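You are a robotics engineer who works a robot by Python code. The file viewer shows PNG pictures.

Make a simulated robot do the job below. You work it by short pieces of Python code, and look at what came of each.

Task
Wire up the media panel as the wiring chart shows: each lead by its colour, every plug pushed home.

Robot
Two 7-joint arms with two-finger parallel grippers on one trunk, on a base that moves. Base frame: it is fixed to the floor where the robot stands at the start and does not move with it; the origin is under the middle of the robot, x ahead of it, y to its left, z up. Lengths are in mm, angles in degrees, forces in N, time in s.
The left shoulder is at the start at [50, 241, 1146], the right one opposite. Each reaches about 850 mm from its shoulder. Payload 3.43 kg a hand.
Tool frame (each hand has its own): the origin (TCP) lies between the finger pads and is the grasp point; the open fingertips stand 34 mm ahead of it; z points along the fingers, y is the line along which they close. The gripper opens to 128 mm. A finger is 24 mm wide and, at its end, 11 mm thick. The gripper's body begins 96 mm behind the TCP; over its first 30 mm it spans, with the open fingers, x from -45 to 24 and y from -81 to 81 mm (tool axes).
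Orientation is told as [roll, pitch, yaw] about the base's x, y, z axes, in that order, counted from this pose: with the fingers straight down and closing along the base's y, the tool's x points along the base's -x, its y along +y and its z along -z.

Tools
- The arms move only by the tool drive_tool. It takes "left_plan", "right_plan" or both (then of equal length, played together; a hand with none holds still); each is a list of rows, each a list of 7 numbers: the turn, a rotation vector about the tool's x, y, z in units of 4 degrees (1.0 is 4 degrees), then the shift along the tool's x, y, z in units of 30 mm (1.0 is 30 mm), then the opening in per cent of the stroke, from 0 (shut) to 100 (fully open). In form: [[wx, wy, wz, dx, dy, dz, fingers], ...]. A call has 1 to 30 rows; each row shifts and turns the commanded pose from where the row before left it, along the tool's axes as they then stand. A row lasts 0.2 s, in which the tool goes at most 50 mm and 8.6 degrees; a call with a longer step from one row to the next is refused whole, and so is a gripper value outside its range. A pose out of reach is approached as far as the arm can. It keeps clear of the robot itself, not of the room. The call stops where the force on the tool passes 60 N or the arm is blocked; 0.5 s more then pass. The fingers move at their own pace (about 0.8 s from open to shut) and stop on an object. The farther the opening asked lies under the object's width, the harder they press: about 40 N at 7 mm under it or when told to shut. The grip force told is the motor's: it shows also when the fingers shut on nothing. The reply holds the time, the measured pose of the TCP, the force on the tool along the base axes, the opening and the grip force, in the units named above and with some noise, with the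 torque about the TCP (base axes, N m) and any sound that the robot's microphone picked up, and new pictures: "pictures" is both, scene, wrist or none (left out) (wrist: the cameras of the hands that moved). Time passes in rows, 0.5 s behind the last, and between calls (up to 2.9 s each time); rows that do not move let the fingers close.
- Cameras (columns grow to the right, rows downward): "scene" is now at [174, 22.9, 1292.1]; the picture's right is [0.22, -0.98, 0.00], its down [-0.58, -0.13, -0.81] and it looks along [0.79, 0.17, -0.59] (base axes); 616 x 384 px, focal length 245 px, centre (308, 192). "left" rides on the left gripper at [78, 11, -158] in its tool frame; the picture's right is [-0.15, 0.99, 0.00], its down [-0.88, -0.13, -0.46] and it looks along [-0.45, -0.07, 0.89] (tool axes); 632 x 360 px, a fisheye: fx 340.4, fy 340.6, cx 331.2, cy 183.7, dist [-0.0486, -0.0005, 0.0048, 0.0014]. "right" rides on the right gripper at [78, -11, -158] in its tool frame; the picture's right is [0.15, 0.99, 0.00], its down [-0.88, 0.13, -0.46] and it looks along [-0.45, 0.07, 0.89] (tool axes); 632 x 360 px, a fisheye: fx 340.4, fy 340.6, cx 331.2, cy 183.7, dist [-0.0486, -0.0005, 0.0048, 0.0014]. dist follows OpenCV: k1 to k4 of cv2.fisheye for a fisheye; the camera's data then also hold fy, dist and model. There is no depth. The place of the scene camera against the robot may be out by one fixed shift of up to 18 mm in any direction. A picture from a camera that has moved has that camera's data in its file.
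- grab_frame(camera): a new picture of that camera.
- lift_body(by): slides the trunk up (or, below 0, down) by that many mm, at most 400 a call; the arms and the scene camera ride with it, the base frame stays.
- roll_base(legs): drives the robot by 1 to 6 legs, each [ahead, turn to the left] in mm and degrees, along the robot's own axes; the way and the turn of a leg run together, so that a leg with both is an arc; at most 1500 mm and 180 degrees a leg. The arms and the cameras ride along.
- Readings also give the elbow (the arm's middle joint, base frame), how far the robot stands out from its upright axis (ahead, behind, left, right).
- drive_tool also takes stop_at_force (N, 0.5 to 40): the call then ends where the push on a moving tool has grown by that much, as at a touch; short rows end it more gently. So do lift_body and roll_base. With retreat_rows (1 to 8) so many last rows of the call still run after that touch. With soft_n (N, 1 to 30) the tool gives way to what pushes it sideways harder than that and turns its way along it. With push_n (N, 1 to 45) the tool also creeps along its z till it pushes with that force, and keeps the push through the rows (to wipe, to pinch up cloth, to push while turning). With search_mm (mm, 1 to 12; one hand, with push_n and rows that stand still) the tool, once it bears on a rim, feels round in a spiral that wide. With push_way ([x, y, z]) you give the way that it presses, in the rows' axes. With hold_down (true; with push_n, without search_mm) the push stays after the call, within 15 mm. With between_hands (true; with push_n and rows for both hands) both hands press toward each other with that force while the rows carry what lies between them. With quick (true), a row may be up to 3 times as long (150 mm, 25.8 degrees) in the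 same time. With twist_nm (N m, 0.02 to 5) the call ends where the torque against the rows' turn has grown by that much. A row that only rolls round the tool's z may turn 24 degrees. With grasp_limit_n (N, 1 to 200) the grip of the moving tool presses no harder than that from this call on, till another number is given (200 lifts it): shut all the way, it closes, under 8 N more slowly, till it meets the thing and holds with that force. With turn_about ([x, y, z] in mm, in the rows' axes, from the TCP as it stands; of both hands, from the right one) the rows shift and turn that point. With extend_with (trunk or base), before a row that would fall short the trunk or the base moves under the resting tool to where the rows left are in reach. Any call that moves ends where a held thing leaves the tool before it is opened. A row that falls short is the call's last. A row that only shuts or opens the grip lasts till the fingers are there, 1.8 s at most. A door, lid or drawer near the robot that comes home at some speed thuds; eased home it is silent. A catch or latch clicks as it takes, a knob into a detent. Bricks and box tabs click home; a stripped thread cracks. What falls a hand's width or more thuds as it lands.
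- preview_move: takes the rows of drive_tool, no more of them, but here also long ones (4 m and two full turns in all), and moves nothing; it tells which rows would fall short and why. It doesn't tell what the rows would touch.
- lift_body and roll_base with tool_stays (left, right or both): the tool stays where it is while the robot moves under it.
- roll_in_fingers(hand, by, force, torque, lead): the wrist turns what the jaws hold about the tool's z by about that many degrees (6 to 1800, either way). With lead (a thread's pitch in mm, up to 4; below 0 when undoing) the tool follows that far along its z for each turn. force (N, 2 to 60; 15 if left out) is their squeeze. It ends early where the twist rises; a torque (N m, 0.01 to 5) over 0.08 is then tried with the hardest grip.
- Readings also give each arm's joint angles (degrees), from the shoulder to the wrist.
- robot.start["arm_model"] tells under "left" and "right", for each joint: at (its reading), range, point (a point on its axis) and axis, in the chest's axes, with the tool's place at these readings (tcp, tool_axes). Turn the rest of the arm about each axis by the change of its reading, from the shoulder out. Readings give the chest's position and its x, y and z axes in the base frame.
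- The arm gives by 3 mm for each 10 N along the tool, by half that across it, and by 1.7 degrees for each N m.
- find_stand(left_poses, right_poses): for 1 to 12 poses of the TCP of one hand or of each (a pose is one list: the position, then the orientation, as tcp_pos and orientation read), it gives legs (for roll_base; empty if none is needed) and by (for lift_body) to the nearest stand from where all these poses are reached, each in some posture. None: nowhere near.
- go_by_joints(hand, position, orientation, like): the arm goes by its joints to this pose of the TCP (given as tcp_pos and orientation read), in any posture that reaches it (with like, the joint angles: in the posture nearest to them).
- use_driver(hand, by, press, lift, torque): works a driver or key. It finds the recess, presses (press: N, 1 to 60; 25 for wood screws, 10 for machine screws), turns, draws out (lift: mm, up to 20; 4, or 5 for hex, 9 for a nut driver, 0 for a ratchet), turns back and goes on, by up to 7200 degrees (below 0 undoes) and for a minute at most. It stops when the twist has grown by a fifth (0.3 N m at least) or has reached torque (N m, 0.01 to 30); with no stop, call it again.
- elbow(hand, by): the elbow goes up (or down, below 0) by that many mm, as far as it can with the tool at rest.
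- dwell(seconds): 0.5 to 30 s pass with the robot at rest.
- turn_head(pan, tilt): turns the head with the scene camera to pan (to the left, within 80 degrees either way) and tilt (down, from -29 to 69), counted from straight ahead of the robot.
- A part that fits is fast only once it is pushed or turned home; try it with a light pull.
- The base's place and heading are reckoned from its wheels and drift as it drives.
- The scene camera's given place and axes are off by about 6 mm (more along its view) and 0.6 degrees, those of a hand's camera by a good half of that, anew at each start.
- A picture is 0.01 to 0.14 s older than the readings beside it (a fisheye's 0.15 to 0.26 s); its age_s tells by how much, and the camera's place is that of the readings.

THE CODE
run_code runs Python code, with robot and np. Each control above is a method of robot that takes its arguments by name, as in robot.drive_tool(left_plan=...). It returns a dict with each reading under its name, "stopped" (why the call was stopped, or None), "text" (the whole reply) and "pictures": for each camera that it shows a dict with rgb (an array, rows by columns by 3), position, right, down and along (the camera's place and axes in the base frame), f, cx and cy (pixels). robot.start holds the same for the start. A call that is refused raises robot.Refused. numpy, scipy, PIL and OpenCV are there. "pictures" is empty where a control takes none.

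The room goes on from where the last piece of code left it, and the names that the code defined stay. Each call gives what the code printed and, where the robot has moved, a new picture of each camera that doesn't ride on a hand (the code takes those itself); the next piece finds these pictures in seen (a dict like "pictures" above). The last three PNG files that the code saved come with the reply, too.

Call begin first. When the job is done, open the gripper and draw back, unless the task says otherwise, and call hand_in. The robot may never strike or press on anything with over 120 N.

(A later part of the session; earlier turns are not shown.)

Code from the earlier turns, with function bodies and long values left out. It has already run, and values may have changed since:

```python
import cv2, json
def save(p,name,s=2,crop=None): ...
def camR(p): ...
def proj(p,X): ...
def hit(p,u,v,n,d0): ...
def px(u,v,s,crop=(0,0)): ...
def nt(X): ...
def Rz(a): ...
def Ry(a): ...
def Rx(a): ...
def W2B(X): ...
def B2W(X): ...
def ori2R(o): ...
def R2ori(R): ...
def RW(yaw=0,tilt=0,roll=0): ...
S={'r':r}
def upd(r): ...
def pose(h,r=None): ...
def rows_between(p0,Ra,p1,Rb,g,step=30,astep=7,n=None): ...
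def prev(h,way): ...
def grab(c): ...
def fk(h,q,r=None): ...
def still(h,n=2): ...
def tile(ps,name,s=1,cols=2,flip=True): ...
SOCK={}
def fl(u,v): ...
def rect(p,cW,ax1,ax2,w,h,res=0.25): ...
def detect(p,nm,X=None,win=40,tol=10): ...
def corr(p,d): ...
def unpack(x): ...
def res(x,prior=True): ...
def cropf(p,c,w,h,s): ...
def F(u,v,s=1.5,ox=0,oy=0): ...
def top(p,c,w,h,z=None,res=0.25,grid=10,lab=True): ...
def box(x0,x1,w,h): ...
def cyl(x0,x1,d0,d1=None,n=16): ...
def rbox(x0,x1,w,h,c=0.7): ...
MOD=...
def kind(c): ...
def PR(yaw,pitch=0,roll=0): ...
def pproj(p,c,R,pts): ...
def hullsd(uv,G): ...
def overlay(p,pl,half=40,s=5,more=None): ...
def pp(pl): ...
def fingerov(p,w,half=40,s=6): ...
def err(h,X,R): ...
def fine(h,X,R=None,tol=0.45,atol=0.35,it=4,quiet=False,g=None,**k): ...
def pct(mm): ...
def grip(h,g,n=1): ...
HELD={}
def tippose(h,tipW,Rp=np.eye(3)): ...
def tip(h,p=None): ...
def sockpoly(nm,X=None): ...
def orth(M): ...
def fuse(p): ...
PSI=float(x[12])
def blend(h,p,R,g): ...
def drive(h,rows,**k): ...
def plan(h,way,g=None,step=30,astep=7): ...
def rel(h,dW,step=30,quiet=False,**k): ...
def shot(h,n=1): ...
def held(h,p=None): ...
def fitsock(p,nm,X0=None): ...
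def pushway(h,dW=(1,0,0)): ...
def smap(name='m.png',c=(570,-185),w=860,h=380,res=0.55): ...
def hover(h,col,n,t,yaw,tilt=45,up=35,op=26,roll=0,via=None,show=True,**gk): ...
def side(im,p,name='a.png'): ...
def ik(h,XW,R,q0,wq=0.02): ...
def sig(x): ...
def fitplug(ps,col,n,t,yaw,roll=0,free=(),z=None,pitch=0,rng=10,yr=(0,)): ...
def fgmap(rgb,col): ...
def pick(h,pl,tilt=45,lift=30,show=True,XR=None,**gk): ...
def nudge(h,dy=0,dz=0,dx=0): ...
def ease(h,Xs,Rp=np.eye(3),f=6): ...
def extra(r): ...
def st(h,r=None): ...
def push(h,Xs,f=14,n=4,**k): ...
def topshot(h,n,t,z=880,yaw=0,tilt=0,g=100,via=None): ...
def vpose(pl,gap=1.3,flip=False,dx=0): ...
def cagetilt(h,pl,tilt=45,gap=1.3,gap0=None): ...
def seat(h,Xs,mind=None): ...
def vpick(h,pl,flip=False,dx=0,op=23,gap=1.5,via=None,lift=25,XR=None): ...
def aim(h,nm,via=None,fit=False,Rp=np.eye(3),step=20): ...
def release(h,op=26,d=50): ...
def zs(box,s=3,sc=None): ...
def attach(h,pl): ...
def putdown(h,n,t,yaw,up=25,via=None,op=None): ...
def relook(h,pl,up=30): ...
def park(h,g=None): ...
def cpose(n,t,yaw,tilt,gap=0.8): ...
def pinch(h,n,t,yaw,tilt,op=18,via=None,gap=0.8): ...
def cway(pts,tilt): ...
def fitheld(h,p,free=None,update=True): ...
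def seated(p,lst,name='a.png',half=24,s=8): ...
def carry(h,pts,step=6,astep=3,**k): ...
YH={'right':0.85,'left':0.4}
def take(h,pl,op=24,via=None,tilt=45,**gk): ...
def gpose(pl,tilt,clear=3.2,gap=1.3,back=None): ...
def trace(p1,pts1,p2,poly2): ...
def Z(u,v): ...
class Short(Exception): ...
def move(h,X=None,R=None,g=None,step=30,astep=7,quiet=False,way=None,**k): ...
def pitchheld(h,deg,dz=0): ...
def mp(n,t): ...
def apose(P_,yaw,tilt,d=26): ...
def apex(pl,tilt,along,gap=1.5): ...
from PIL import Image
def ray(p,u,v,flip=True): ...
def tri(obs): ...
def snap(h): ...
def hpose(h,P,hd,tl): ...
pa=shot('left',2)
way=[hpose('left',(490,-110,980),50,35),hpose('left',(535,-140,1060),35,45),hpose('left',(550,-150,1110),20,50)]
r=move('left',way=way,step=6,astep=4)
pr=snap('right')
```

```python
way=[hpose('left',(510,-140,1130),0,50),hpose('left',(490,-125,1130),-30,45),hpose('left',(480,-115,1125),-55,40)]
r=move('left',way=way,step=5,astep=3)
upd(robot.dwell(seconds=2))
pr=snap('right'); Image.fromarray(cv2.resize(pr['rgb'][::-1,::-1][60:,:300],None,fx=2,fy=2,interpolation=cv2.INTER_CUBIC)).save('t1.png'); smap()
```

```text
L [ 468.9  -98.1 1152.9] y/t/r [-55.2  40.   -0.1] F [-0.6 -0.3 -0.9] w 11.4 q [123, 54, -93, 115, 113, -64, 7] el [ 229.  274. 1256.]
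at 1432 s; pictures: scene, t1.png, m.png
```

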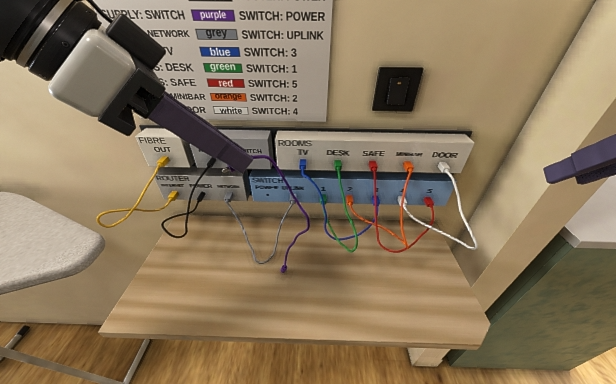

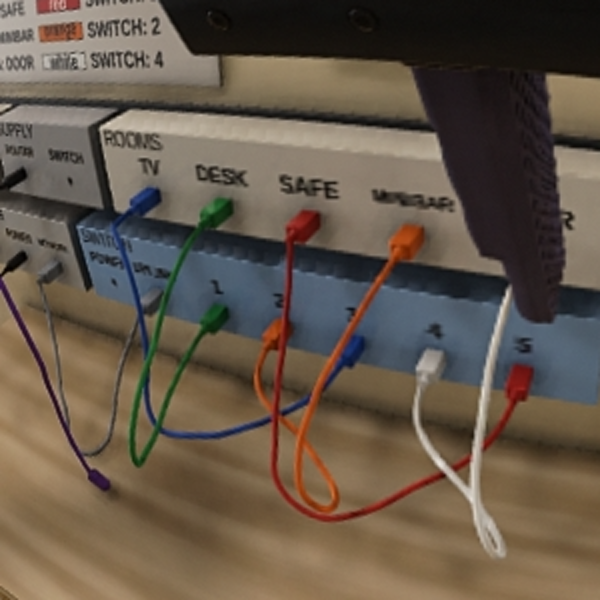

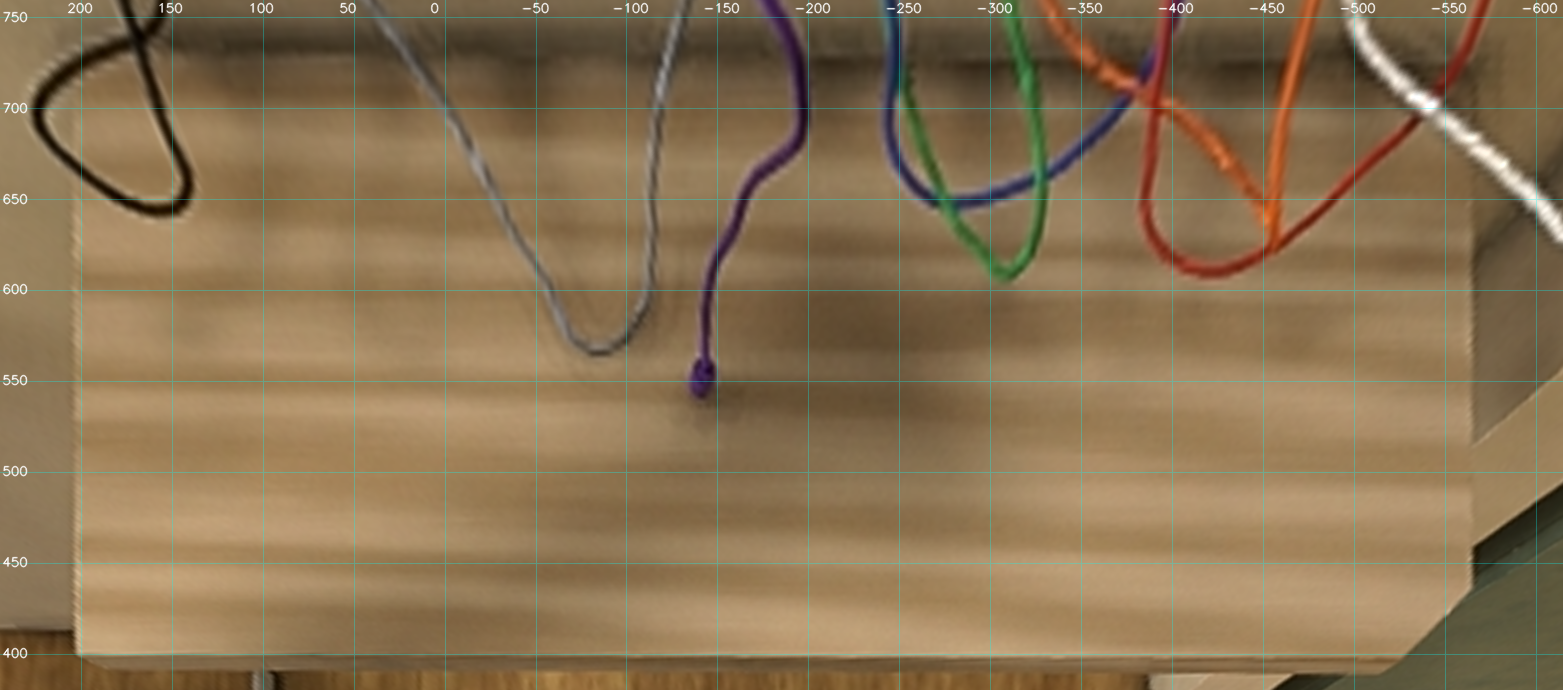

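```python
def arcp(r,el,az=146,c=(535,-143,782)):
    return np.array(c)+r*np.array([np.cos(np.radians(el))*np.cos(np.radians(az)),np.cos(np.radians(el))*np.sin(np.radians(az)),np.sin(np.radians(el))])
way=[hpose('left',arcp(345,66),-70,45),hpose('left',arcp(355,50),-82,50),hpose('left',arcp(368,35),-85,50),hpose('left',arcp(380,22),-80,45),hpose('left',arcp(390,11),-72,40)]
prev('left',way)
r=move('left',way=way[:3],step=6,astep=3); smap('m1.png')
```

```text
every row is in reach
L [ 283.1   50.2 1015.4] y/t/r [-84.9  50.    0.3] F [-0.8  0.5  0.1] w 11.4 q [106, 109, -98, 133, 136, -75, -65] el [ -17.  325. 1120.]
at 1443 s; pictures: scene, m1.png
```

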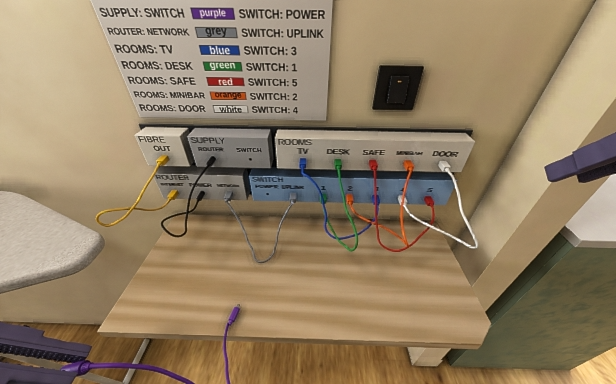

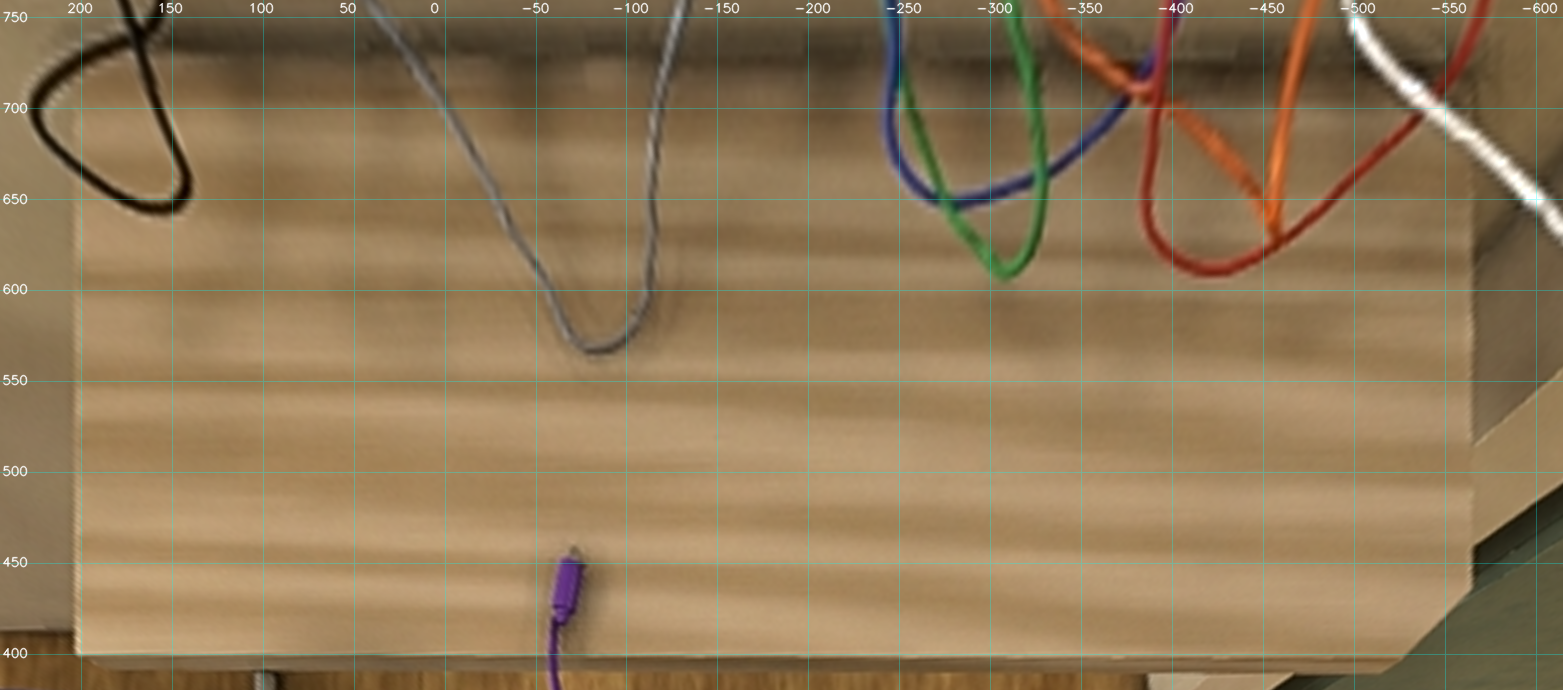

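```python
way=[hpose('left',(300,55,920),-80,45),hpose('left',(305,90,830),-78,42)]
prev('left',way)
r=move('left',way=way,step=6,astep=3); smap('m1.png')
pa=shot('left',1); Image.fromarray(pa['rgb'][::-1,::-1]).save('t1.png')
```

```text
every row is in reach
L [301.2 110.4 856.6] y/t/r [-78.1  41.8   0.1] F [-0.  -1.4 -0.3] w 11.4 q [93, 107, -115, 123, 120, -57, -81] el [  -6.  326. 1130.]
at 1452 s; pictures: scene, m1.png, t1.png
```

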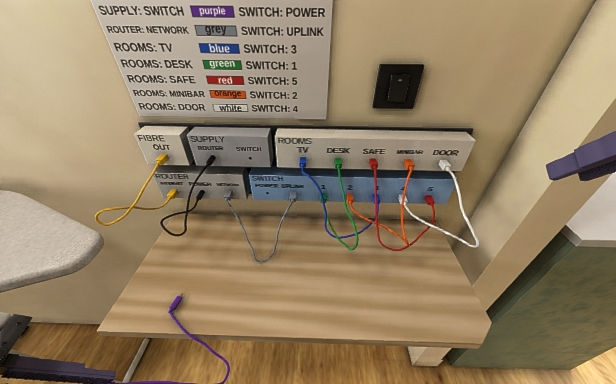

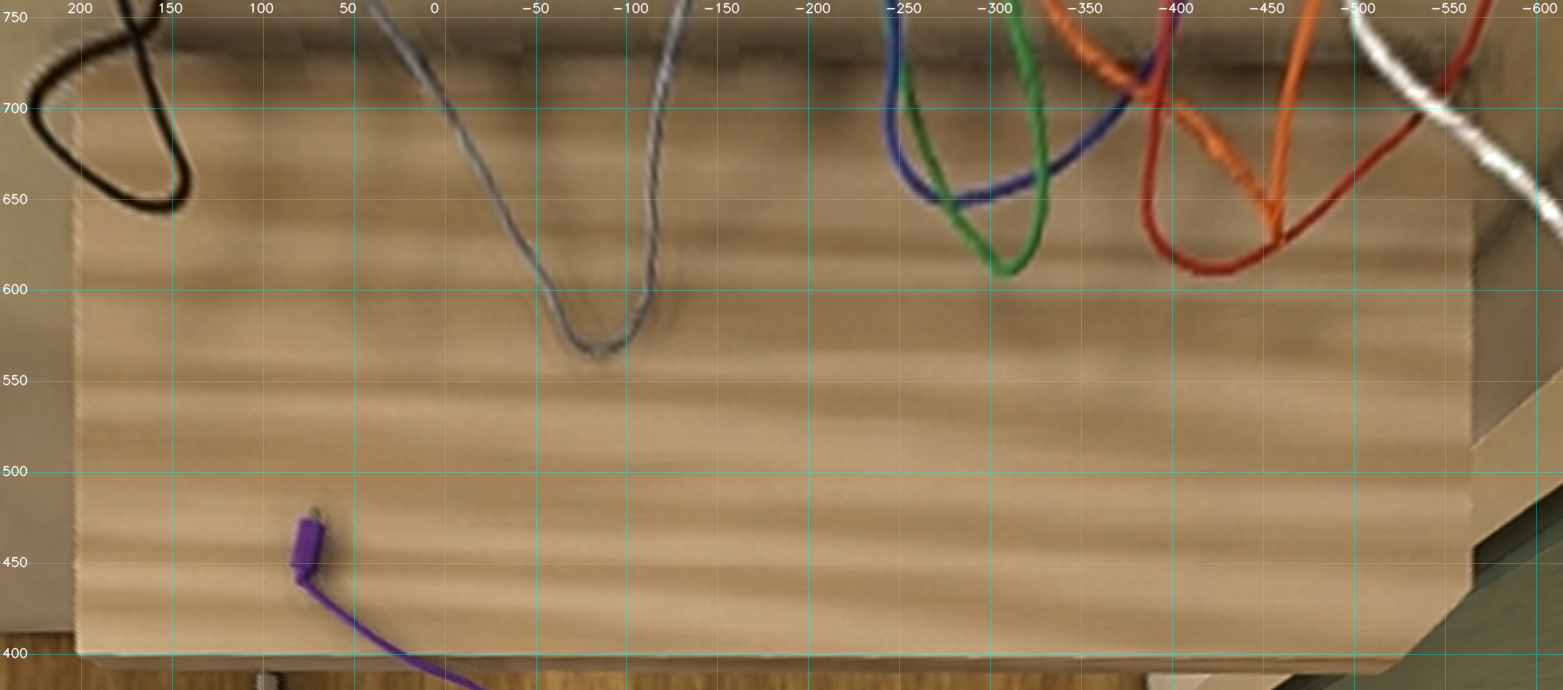

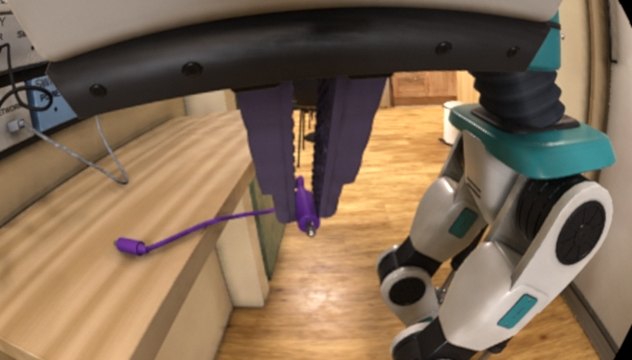

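```python
way=[hpose('left',(340,30,825),-82,36),hpose('left',(385,-20,812),-86,32),hpose('left',(425,-45,798),-90,30)]
prev('left',way)
r=move('left',way=way,step=5,astep=3); smap('m1.png')
pa=shot('left',1); Image.fromarray(pa['rgb'][::-1,::-1]).save('t1.png')
```

```text
every row is in reach
L [426.3 -31.  828.9] y/t/r [-90.   29.8   0. ] F [ 0.5 -0.5 -0.7] w 11.4 q [91, 60, -113, 111, 107, -47, -52] el [ 235.  290. 1142.]
at 1461 s; pictures: scene, m1.png, t1.png
```

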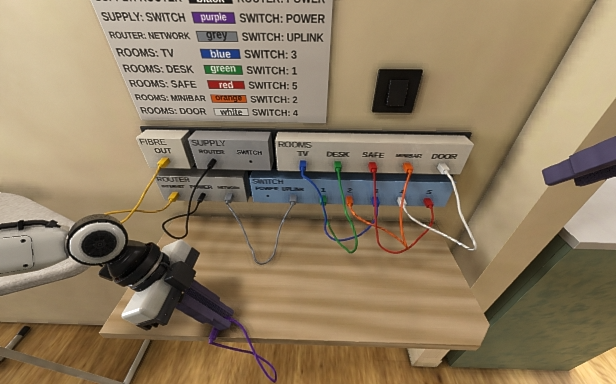

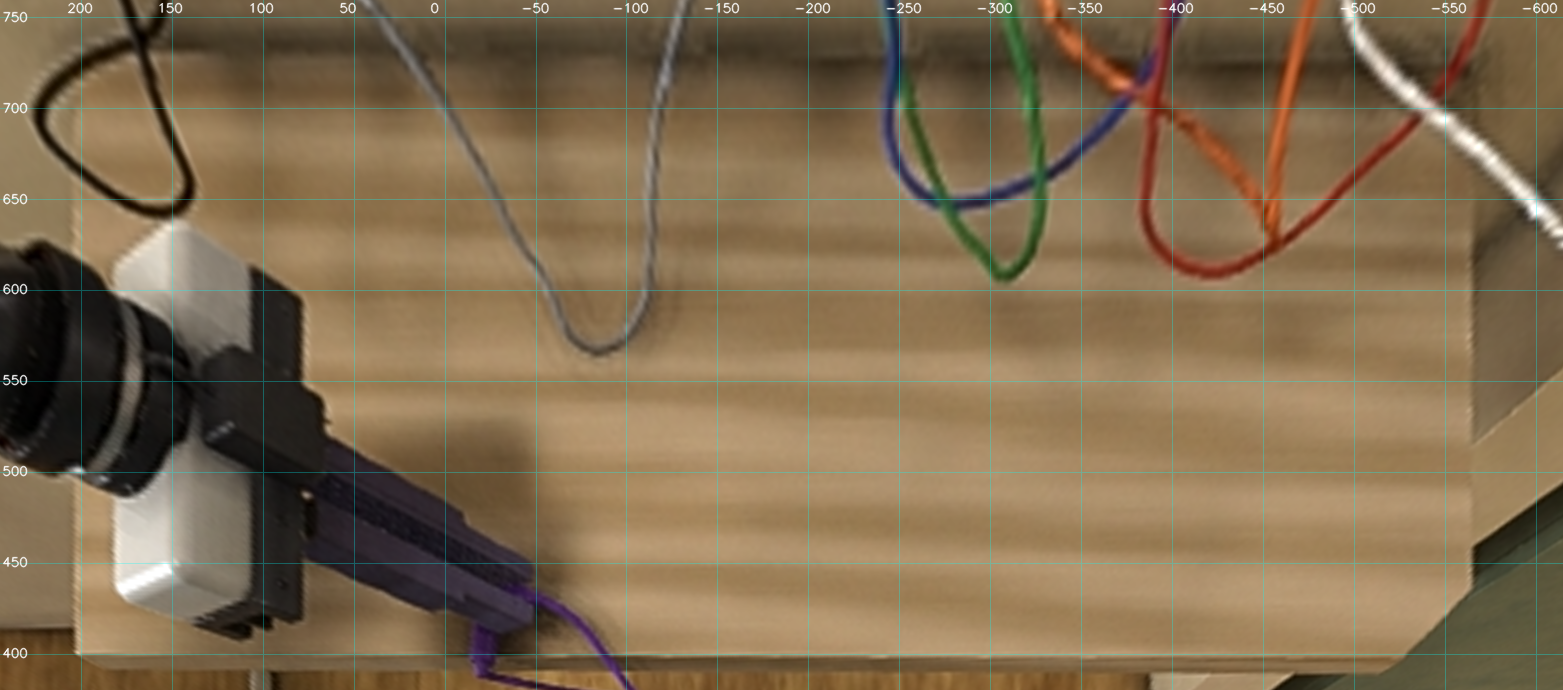

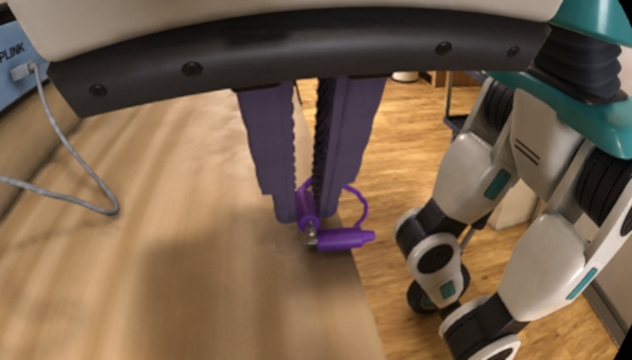

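```python
way=[hpose('left',(425,-45,880),-88,35),hpose('left',(435,-60,1050),-80,45),hpose('left',(450,-75,1195),-70,45)]
prev('left',way)
r=move('left',way=way,step=8,astep=3)
upd(robot.dwell(seconds=3))
s1=grab('scene'); upd(robot.dwell(seconds=0.5)); s2=grab('scene')
Image.fromarray(cv2.resize(np.hstack([s1['rgb'][60:340,180:380],s2['rgb'][60:340,180:380]]),None,fx=3,fy=3,interpolation=cv2.INTER_CUBIC)).save('t1.png')
```

```text
every row is in reach
L [ 442.6  -53.2 1222.5] y/t/r [-70.   45.1   0.1] F [-0.5 -0.5 -1. ] w 11.4 q [128, 61, -90, 105, 134, -73, -20] el [ 198.  293. 1251.]
at 1477 s; pictures: scene, t1.png
```

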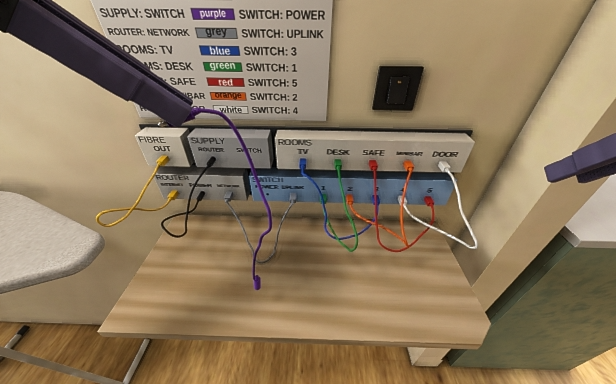

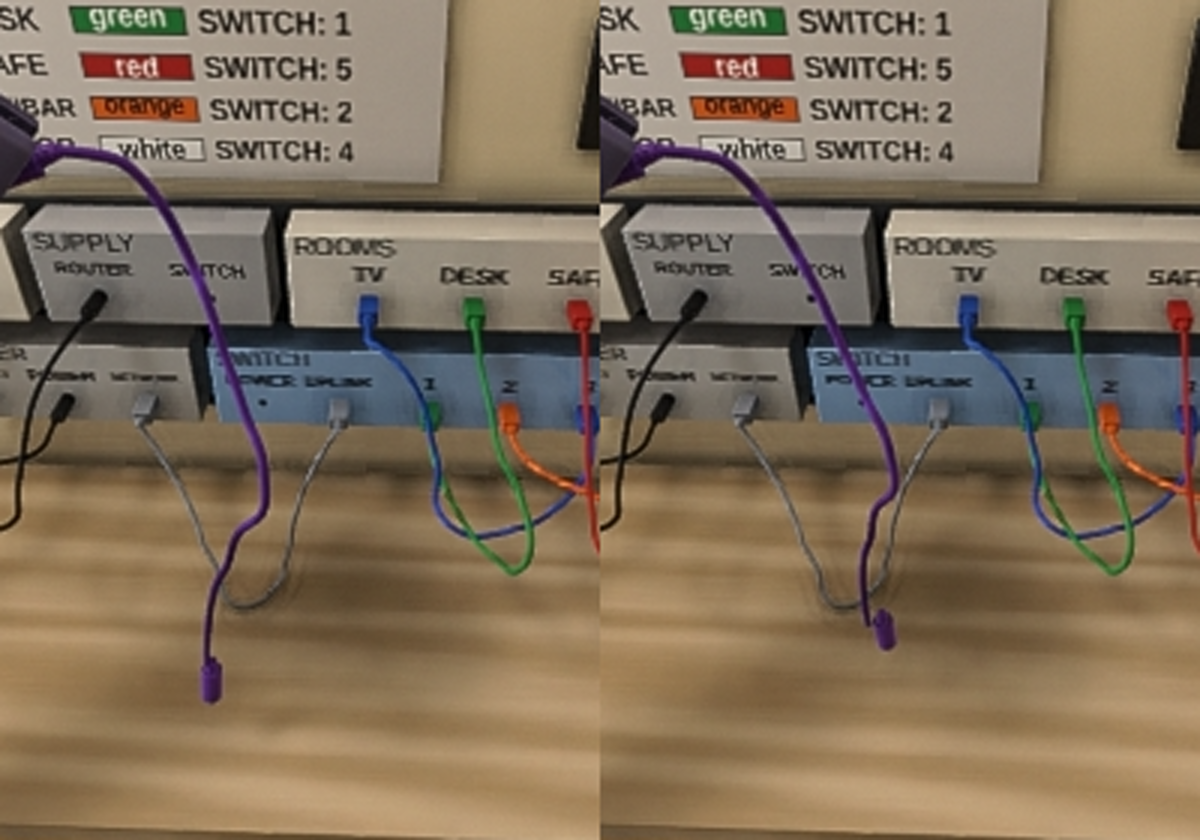

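```python
Xr,Rr=apose([425,-235,915],65,65)
prev('right',[([430,-450,1080],RW(40,50)),(Xr,Rr)])
r=move('right',way=[([430,-450,1080],RW(40,50)),(Xr,Rr)],g=pct(70),step=20)
rel('left',[0,0,-75],step=4)
upd(robot.dwell(seconds=2))
v0=shot('right',1)
rel('left',[0,0,45],step=1.5)
upd(robot.dwell(seconds=3))
v1=shot('right',1); v2=shot('right',2); v3=shot('right',1)
tile([v0,v1,v2,v3],'t1.png',1.2,2)
```

```text
every row is in reach
R [ 415.9 -257.2  923.7] y/t/r [65.2 65.2 -0.2] F [ 0.6 -0.4 -0.3] w 70.2 q [63, 66, -90, 135, 41, -17, 25] el [ 221. -728. 1080.]
L [ 442.2  -52.5 1146.7] y/t/r [-70.   45.1   0.1] F [-0.5  0.4  0.1] w 11.4 q [122, 66, -95, 114, 128, -64, -22] el [ 188.  306. 1219.]
L [ 442.6  -53.3 1192.4] y/t/r [-70.   45.1   0.1] F [-0.7 -0.3 -0.6] w 11.4 q [126, 63, -92, 109, 132, -70, -21] el [ 190.  302. 1238.]
at 1501 s; pictures: scene, t1.png
```

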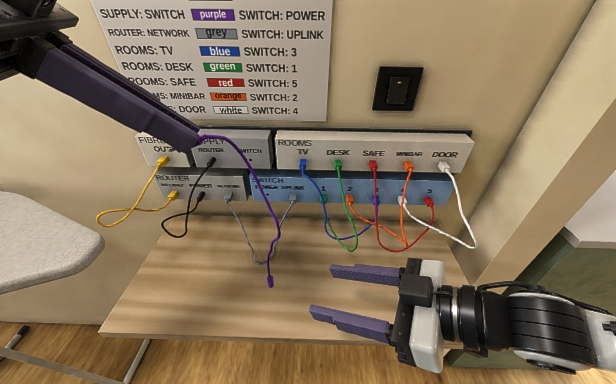

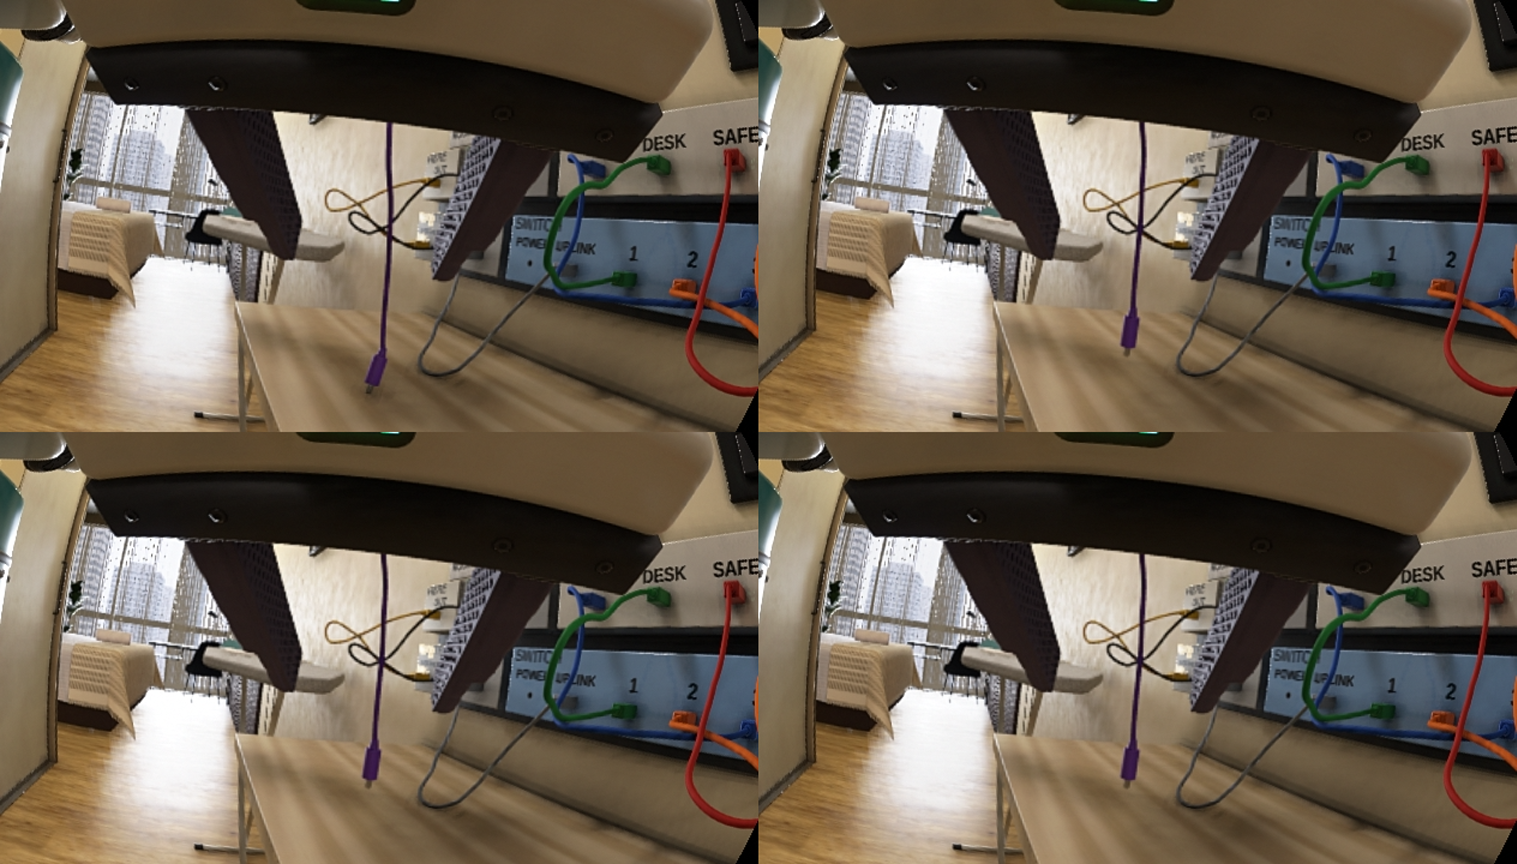

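```python
from scipy.optimize import least_squares
sc=grab('scene')
def res(x): return np.r_[proj(v3,W2B(x))-np.array([631-310,359-277.5]), proj(sc,W2B(x))-np.array([270,282.])]
o=least_squares(res,[483,-120,835.]); cB=o.x; print(cB,o.fun)
CT=np.array([2.3,0.85,35.0])
def dpose(c,hd,back=0):
    R=RW(hd+180,-45); return B2W(W2B(c)-R@(CT+[0,0,0]))-back*(Rz(hd)@[1.,0,0]),R
def rollz(R,a): return R@Rz(a)
for hd in (10,25):
  for sg in (1,-1):
    X,R=dpose(cB+[0,0,25],hd,55); Rs=RW(hd,45)
    print(hd,sg,X); prev('right',[(X+[0,-30,20],RW(40,50)),(X,Rs),(X,rollz(Rs,sg*60)),(X,rollz(Rs,sg*120)),(X,R),dpose(cB,hd)])
```

```text
[ 488.06 -124.17  833.94] [ 0.53 -0.21  0.33 -1.06]
10 1 [ 407.77 -137.46  882.06]
right hand would fall short: row 12, 13, 14, 15, 16 (row 12: the arm would meet the robot's body; short by 0.0 mm and 10.0 degrees; another posture of the arm reaches the last pose; with extend_with the robot looks for a place from which the rows are in reach)
10 -1 [ 407.77 -137.46  882.06]
every row is in reach
25 1 [ 413.95 -157.79  882.06]
right hand would fall short: row 11, 12, 13, 14 (row 11: the arm would meet the robot's body; short by 0.0 mm and 5.0 degrees; another posture of the arm reaches the last pose; with extend_with the robot looks for a place from which the rows are in reach)
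25 -1 [ 413.95 -157.79  882.06]
every row is in reach
at 1501 s; pictures: scene
```

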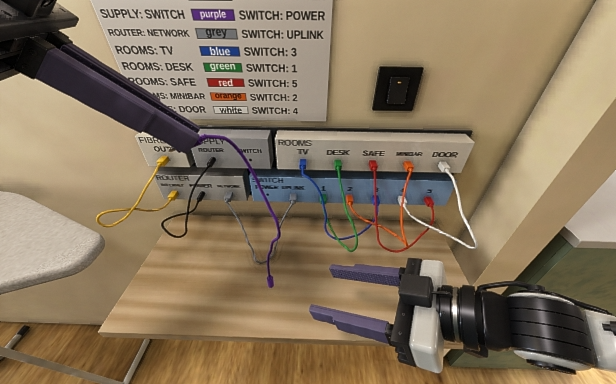

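```python
hd=20
X,R=dpose(cB+[0,0,25],hd,60); Rs=RW(hd,45)
r=move('right',way=[(X+[0,-30,20],RW(40,50)),(X,Rs),(X,rollz(Rs,-60)),(X,rollz(Rs,-120)),(X,R)],g=pct(44),step=15,astep=7)
move('right',*dpose(cB,hd,35),step=8)
v4=shot('right',3)
def fitfree(ps,c,ax=(0,0),col='purple',rng=6):
    m=MOD[kind(col)]; D=[]
    def RR(a,b): return Rx(a)@Ry(b)@PR(hd+180,-90)
    for p in ps:
        uv=pproj(p,c,RR(*ax),box(-m['hl']-8-rng,m['hl']+rng,m['w']+2*rng,m['h']+2*rng))
        a=np.maximum(uv.min(0)-4,0).astype(int);b=np.minimum(uv.max(0)+4,[631,359]).astype(int)
        G=np.stack(np.meshgrid(np.arange(a[0],b[0]),np.arange(a[1],b[1])),-1).astype(float)
        D.append((p,G,fgmap(p['rgb'][a[1]:b[1],a[0]:b[0]],col)))
    cab=cyl(-m['hl']-40,-m['hl']-7,8,4,8)
    def rs(x,sg):
        c_=x[:3];R=RR(*x[3:]);o=[]
        for p,G,f in D:
            s=sig(np.minimum(hullsd(pproj(p,c_,R,m['body']),G),hullsd(pproj(p,c_,R,m['boot']),G))/sg)
            dc=sig(hullsd(pproj(p,c_,R,cab),G)/sg)
            o.append((np.maximum(s,np.minimum(dc,f))-f).ravel())
        return np.concatenate(o)
    x=np.r_[c,ax].astype(float)
    for sg in (2.5,1.2,0.55):
        x0=x.copy(); s=least_squares(lambda d:rs(x0+d-1,sg),np.ones(5),diff_step=0.02,max_nfev=30); x=x0+s.x-1
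    print(x,s.cost); return dict(col=col,c=x[:3],R=RR(*x[3:]),ax=x[3:])
fB=fitfree([v3,v4],cB)
side(np.hstack([overlay(v3,fB,40,5),overlay(v4,fB,40,5)]),v4,'t1.png')
```

```text
R [ 405.5 -153.   882.8] y/t/r [-159.8  -44.7    0.1] F [0.  0.1 0.4] w 44.3 q [105, -1, -120, 127, 41, -78, -55] el [ 387. -423. 1214.]
R [ 430.1 -144.   856.7] y/t/r [-159.8  -44.8    0.1] F [ 0.3 -0.   0.3] w 44.3 q [102, -2, -123, 120, 38, -74, -57] el [ 388. -417. 1196.]
[ 486.6  -127.13  838.62    1.01   -1.98] 20.37847467999942
at 1512 s; pictures: scene, t1.png
```

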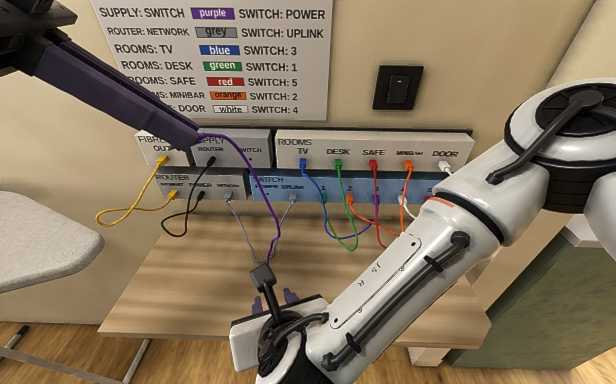

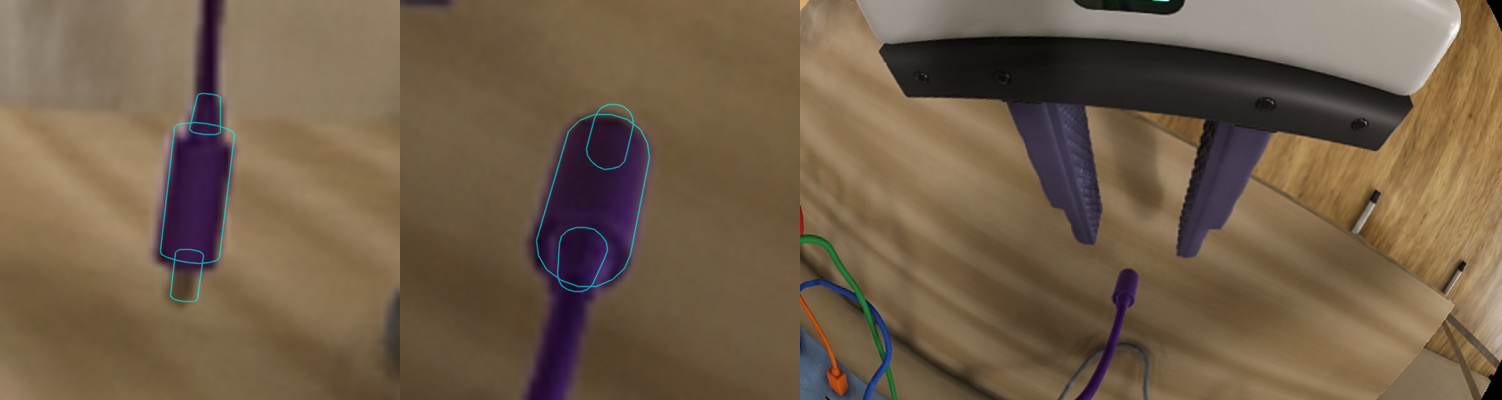

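```python
CT=np.array([0.9,0.85,33.8]); cB=fB['c']+[0,0,-1.0]
move('right',*dpose(cB,hd,0),step=4)
v5=shot('right',3)
f5=fitfree([v3,v4,v5],cB,fB['ax'])
print(v5['R'].T@(W2B(f5['c'])-v5['tcp']))
side(np.hstack([overlay(v4,f5,40,5),overlay(v5,f5,40,5)]),v5,'t1.png')
```

```text
R [ 462.8 -132.9  860.5] y/t/r [-159.9  -45.3   -0.1] F [ 0.7  0.3 -0.7] w 44.3 q [102, -1, -123, 115, 38, -69, -61] el [ 390. -424. 1199.]
[ 486.77 -127.24  839.45    0.57   -1.75] 31.119551201749392
[ 1.98  2.25 32.47]
at 1515 s; pictures: scene, t1.png
```

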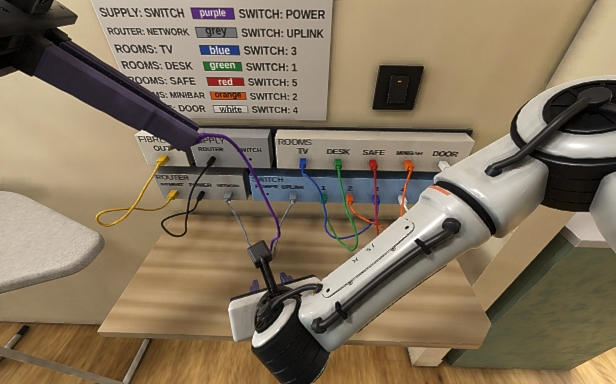

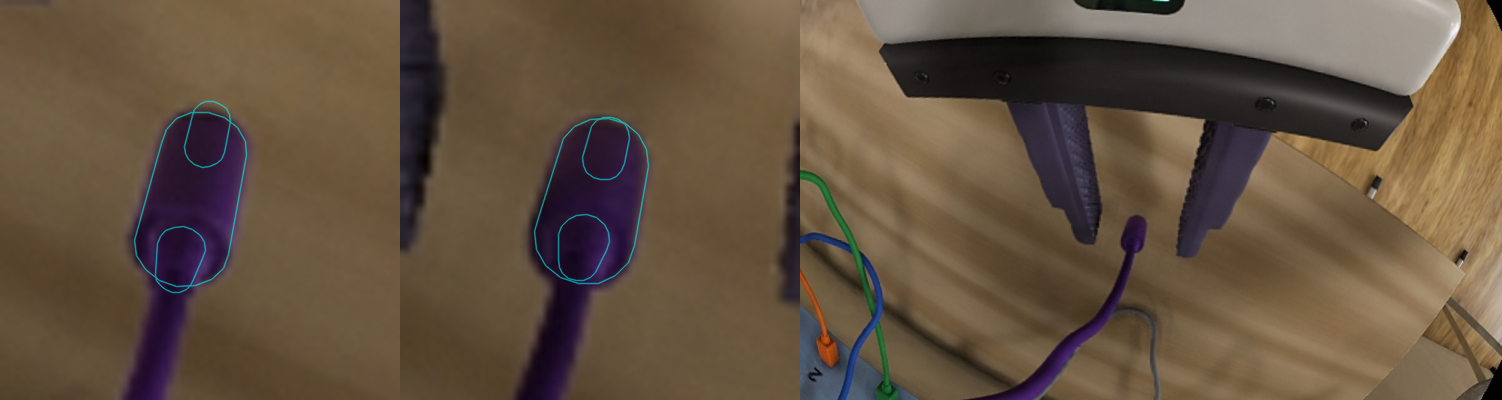

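```python
cB=np.array([486.8,-127.2,838.8])
move('right',*dpose(cB+[0,0,0.4],hd,0),step=2)
grip('right',pct(20),2); grip('right',0,2); st('right')
v6=shot('right',2)
t_,R_=v6['tcp'],v6['R']; ct=R_.T@(W2B(cB)-t_); ct[1]=YH['right']
ax=R_.T@Rz(PSI)@f5['R'][:,0]; ax[1]=0; ax/=np.linalg.norm(ax); y=np.array([0,1.,0])
HELD['right']=dict(col='purple',ct=ct,Rt=np.array([ax,y,np.cross(ax,y)]).T); print(HELD['right'])
side(overlay(v6,held('right',v6),40,6),v6,'t1.png')
```

```text
R [ 464.  -134.8  862.2] y/t/r [-159.9  -44.8    0.2] F [0.1 1.3 0. ] w 44.3 q [102, -1, -122, 115, 39, -69, -62] el [ 391. -421. 1199.]
R [ 463.9 -134.5  862.1] y/t/r [-160.4  -44.7    0.2] F [ 0.8 -0.3  0.8] w 11.2 q [102, -1, -122, 114, 40, -69, -62] el [ 390. -423. 1203.]
{'col': 'purple', 'ct': array([ 0.4 ,  0.85, 33.7 ]), 'Rt': array([[-0.68,  0.  , -0.73],
       [ 0.  ,  1.  ,  0.  ],
       [ 0.73,  0.  , -0.68]])}
at 1518 s; pictures: scene, t1.png
```

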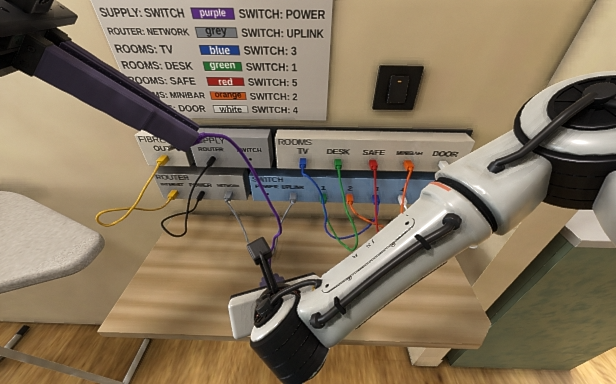

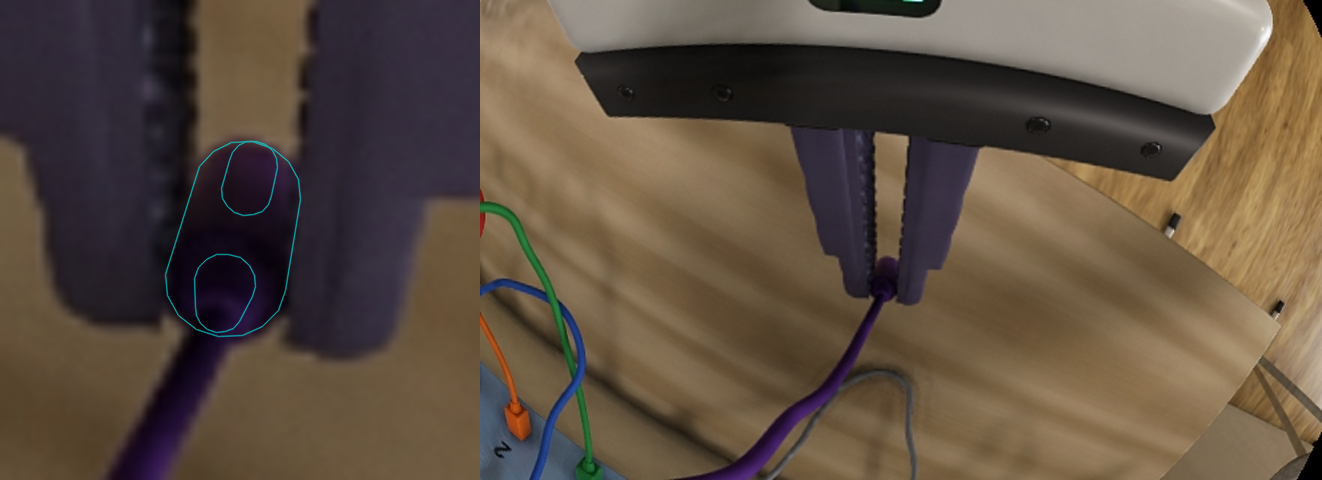

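```python
def both_prev(h,way):
    return prev(h,way)
wl=[hpose('left',(420,-20,1050),-80,45),hpose('left',(400,70,930),-88,40)]
prev('left',wl)
Ra=RW(65,78); P=[415,-175,925]
wr=[([445,-150,890],rollz(RW(35,55),180)),(P,rollz(Ra,180)),(P,rollz(Ra,-120)),(P,rollz(Ra,-60)),(P,Ra),([450,-150,930],RW(30,55)),([520,-100,935],RW(0,45))]
prev('right',wr)
r=move('left',way=wl,step=10,astep=4)
r=move('right',way=wr[:2],step=10,astep=5)
pa=shot('right',1); Image.fromarray(pa['rgb'][::-1,::-1]).save('t1.png')
```

```text
every row is in reach
every row is in reach
L [398.2  89.1 957.2] y/t/r [-87.9  39.9   0. ] F [ 0.5 -0.8 -0.6] w 11.4 q [99, 85, -101, 109, 128, -73, -72] el [ 108.  334. 1144.]
R [ 415.1 -175.9  925.2] y/t/r [-115.1  -78.     0. ] F [-0.4 -0.4 -1.1] w 11.1 q [85, 44, -125, 130, -49, -32, -60] el [ 322. -652. 1112.]
at 1527 s; pictures: scene, t1.png
```

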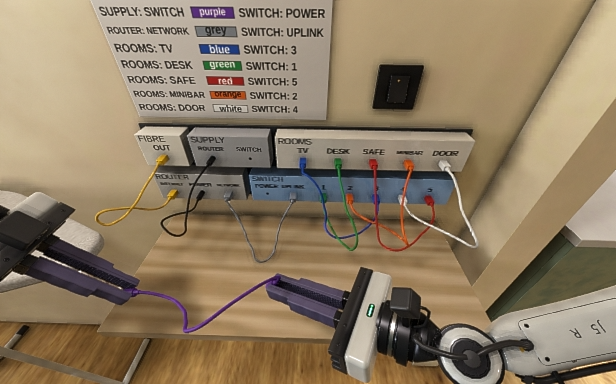

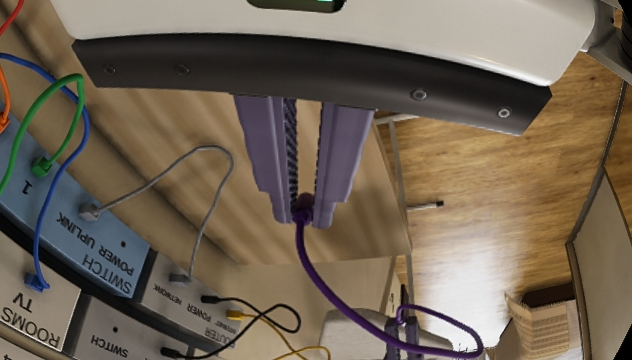

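```python
r=move('right',way=wr[2:6],step=10,astep=6)
pa=shot('right',1)
r=move('left',way=[hpose('left',(415,30,890),-85,45)],step=10,astep=4)
X,R=tippose('right',[500,-110,900]); r=move('right',X,R,step=10,astep=5)
pr=shot('right',2); pl_=shot('left',1); hB=held('right',pr)
side(np.hstack([overlay(pr,hB,40,5),overlay(pl_,hB,33,6)[:400,:396].repeat(1,0) if False else cv2.resize(overlay(pl_,hB,33,6),(400,400))]),pl_,'t1.png')
```

```text
R [ 450.  -150.8  931.5] y/t/r [29.8 55.4  0.1] F [0.1 1.8 0.2] w 11.1 q [47, 17, -72, 130, 7, -90, 58] el [ 311. -518.  943.]
L [413.8  52.1 916. ] y/t/r [-84.8  45.   -0.1] F [-0.5  0.3  0.6] w 11.4 q [100, 81, -113, 110, 132, -59, -76] el [ 130.  332. 1151.]
R [ 453.4 -112.2  922.7] y/t/r [ 0.3 47.1 -0.1] F [-0.3 -0.3 -0.9] w 11.1 q [37, -13, -66, 106, -16, -115, 60] el [ 272. -359.  913.]
at 1540 s; pictures: scene, t1.png
```

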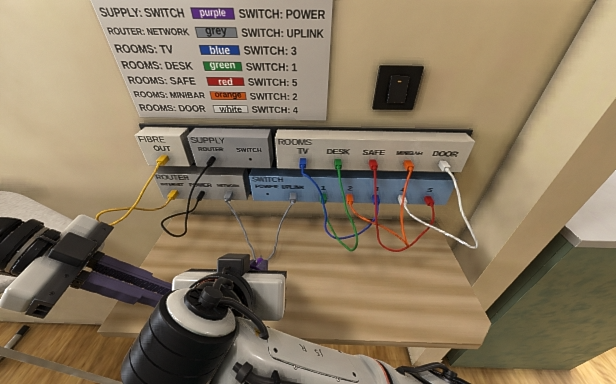

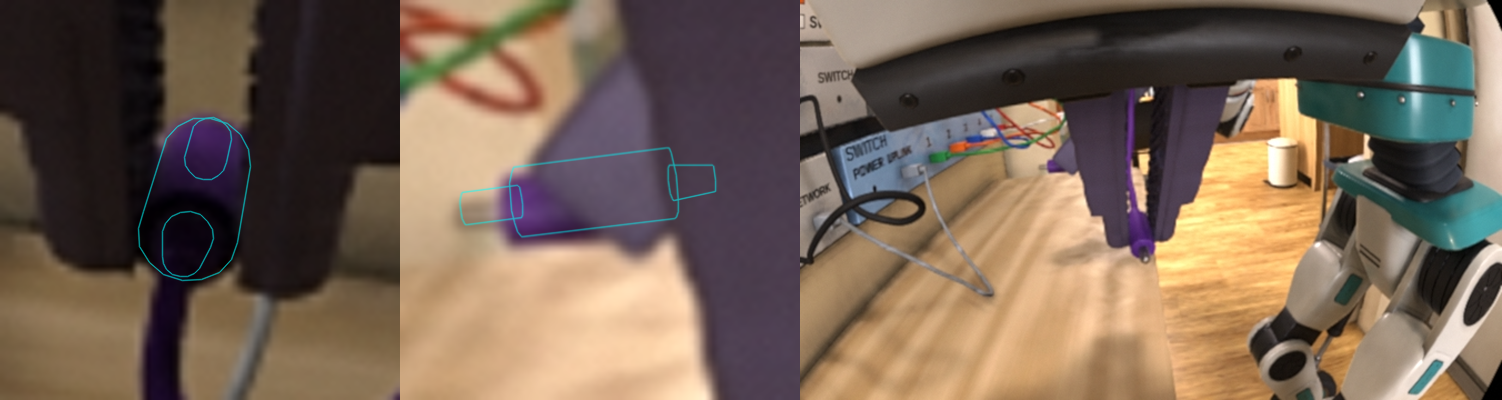

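```python
r=robot.elbow(hand='right',by=200); upd(r); st('right')
X,R=tippose('right',SOCK['SPOWER']+[-100,0,8])
Xs,p3=aim('right','SPOWER',via=[(X,R)],step=10)
if Xs is not None: side(overlay(p3,held('right',p3),40,8,[sockpoly('SPOWER',Xs)]),p3,'t1.png')
```

```text
R [ 453.  -112.   922.4] y/t/r [ 0.3 47.1 -0.1] F [ 0.3 -0.  -0.7] w 11.1 q [37, -13, -66, 106, -16, -115, 61] el [ 270. -361.  914.]
  >> right hand out of reach, approached as far as the arm can: row 7 (row 7: the arm would meet the robot's body; short by 10.0 mm and 0.0 degrees)
R [ 512.1 -101.1  931.8] y/t/r [ 0.3 47.1 -0.1] F [-0.5 -0.5 -0.8] w 11.1 q [43, -14, -61, 96, -11, -108, 59] el [ 294. -357.  935.]
!! not reached
at 1542 s; pictures: scene
```

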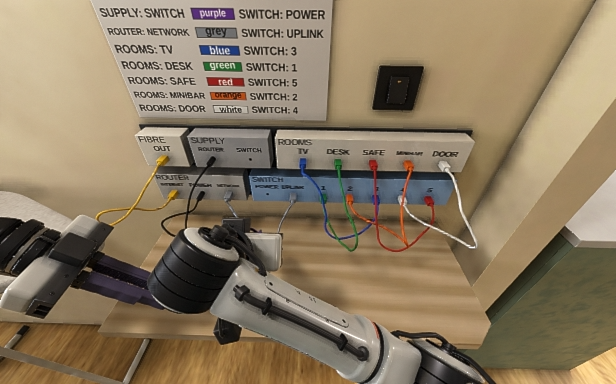

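```python
X,R=tippose('right',[540,-135,915]); r=move('right',X,RW(15,47),step=8)
r=robot.elbow(hand='right',by=200); upd(r); st('right'); print(r['text'][:400]); print(r['stopped'])
```

```text
R [ 491.8 -135.   936. ] y/t/r [14.6 46.8 -0.1] F [ 0.1  0.8 -1.8] w 11.0 q [40, -3, -58, 113, -2, -105, 48] el [ 292. -415.  915.]
R [ 491.6 -134.8  936.2] y/t/r [14.5 46.8 -0.1] F [-0.3  1.4 -2.2] w 11.0 q [83, 8, -93, 113, 35, -91, 92] el [ 392. -469. 1105.]
t: 1545.8
left_tcp_pos: [367.5, 197.5, 915.9]
left_orientation: [-0.2, -45.2, -63.7]
left_contact_force: [0.4, -0.3, 0.3]
left_ft_torque: [-0.04, -0.02, 0.03]
left_gripper_width: 11.4
left_grip_force: 39.8
left_joint angles: [100.2, 81.0, -113.0, 109.6, 132.0, -58.7, -75.8]
left_elbow: [-1.1, 356.5, 1145.9]
right_tcp_pos: [507.2, 51.1, 936.2]
right_orientation: [-0.1, -46.8, 35.7]
right_contact_fo
None
at 1546 s; pictures: scene
```

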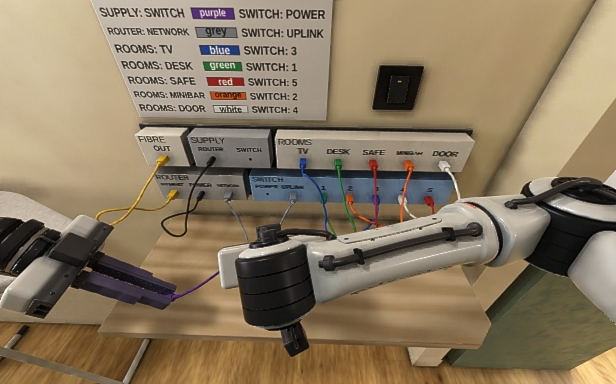

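```python
pr=shot('right',3); print(S['r']['right_mean force'] if 'right_mean force' in S['r'] else S['r']['text']); pl_=shot('left',3); st('left'); st('right')
tile([pr,pl_],'t1.png',1.3,2)
```

```text
[-0.78, 1.09, -0.72]
L [414.   52.1 915.8] y/t/r [-84.9  45.2  -0.1] F [ 0.7 -1.1  0.7] w 11.4 q [100, 81, -113, 110, 132, -59, -76] el [ 127.  333. 1146.]
R [ 491.7 -134.8  936.2] y/t/r [14.5 47.  -0.1] F [-0.7  0.5 -1. ] w 11.0 q [83, 8, -93, 113, 35, -91, 92] el [ 395. -469. 1107.]
at 1547 s; pictures: scene, t1.png
```

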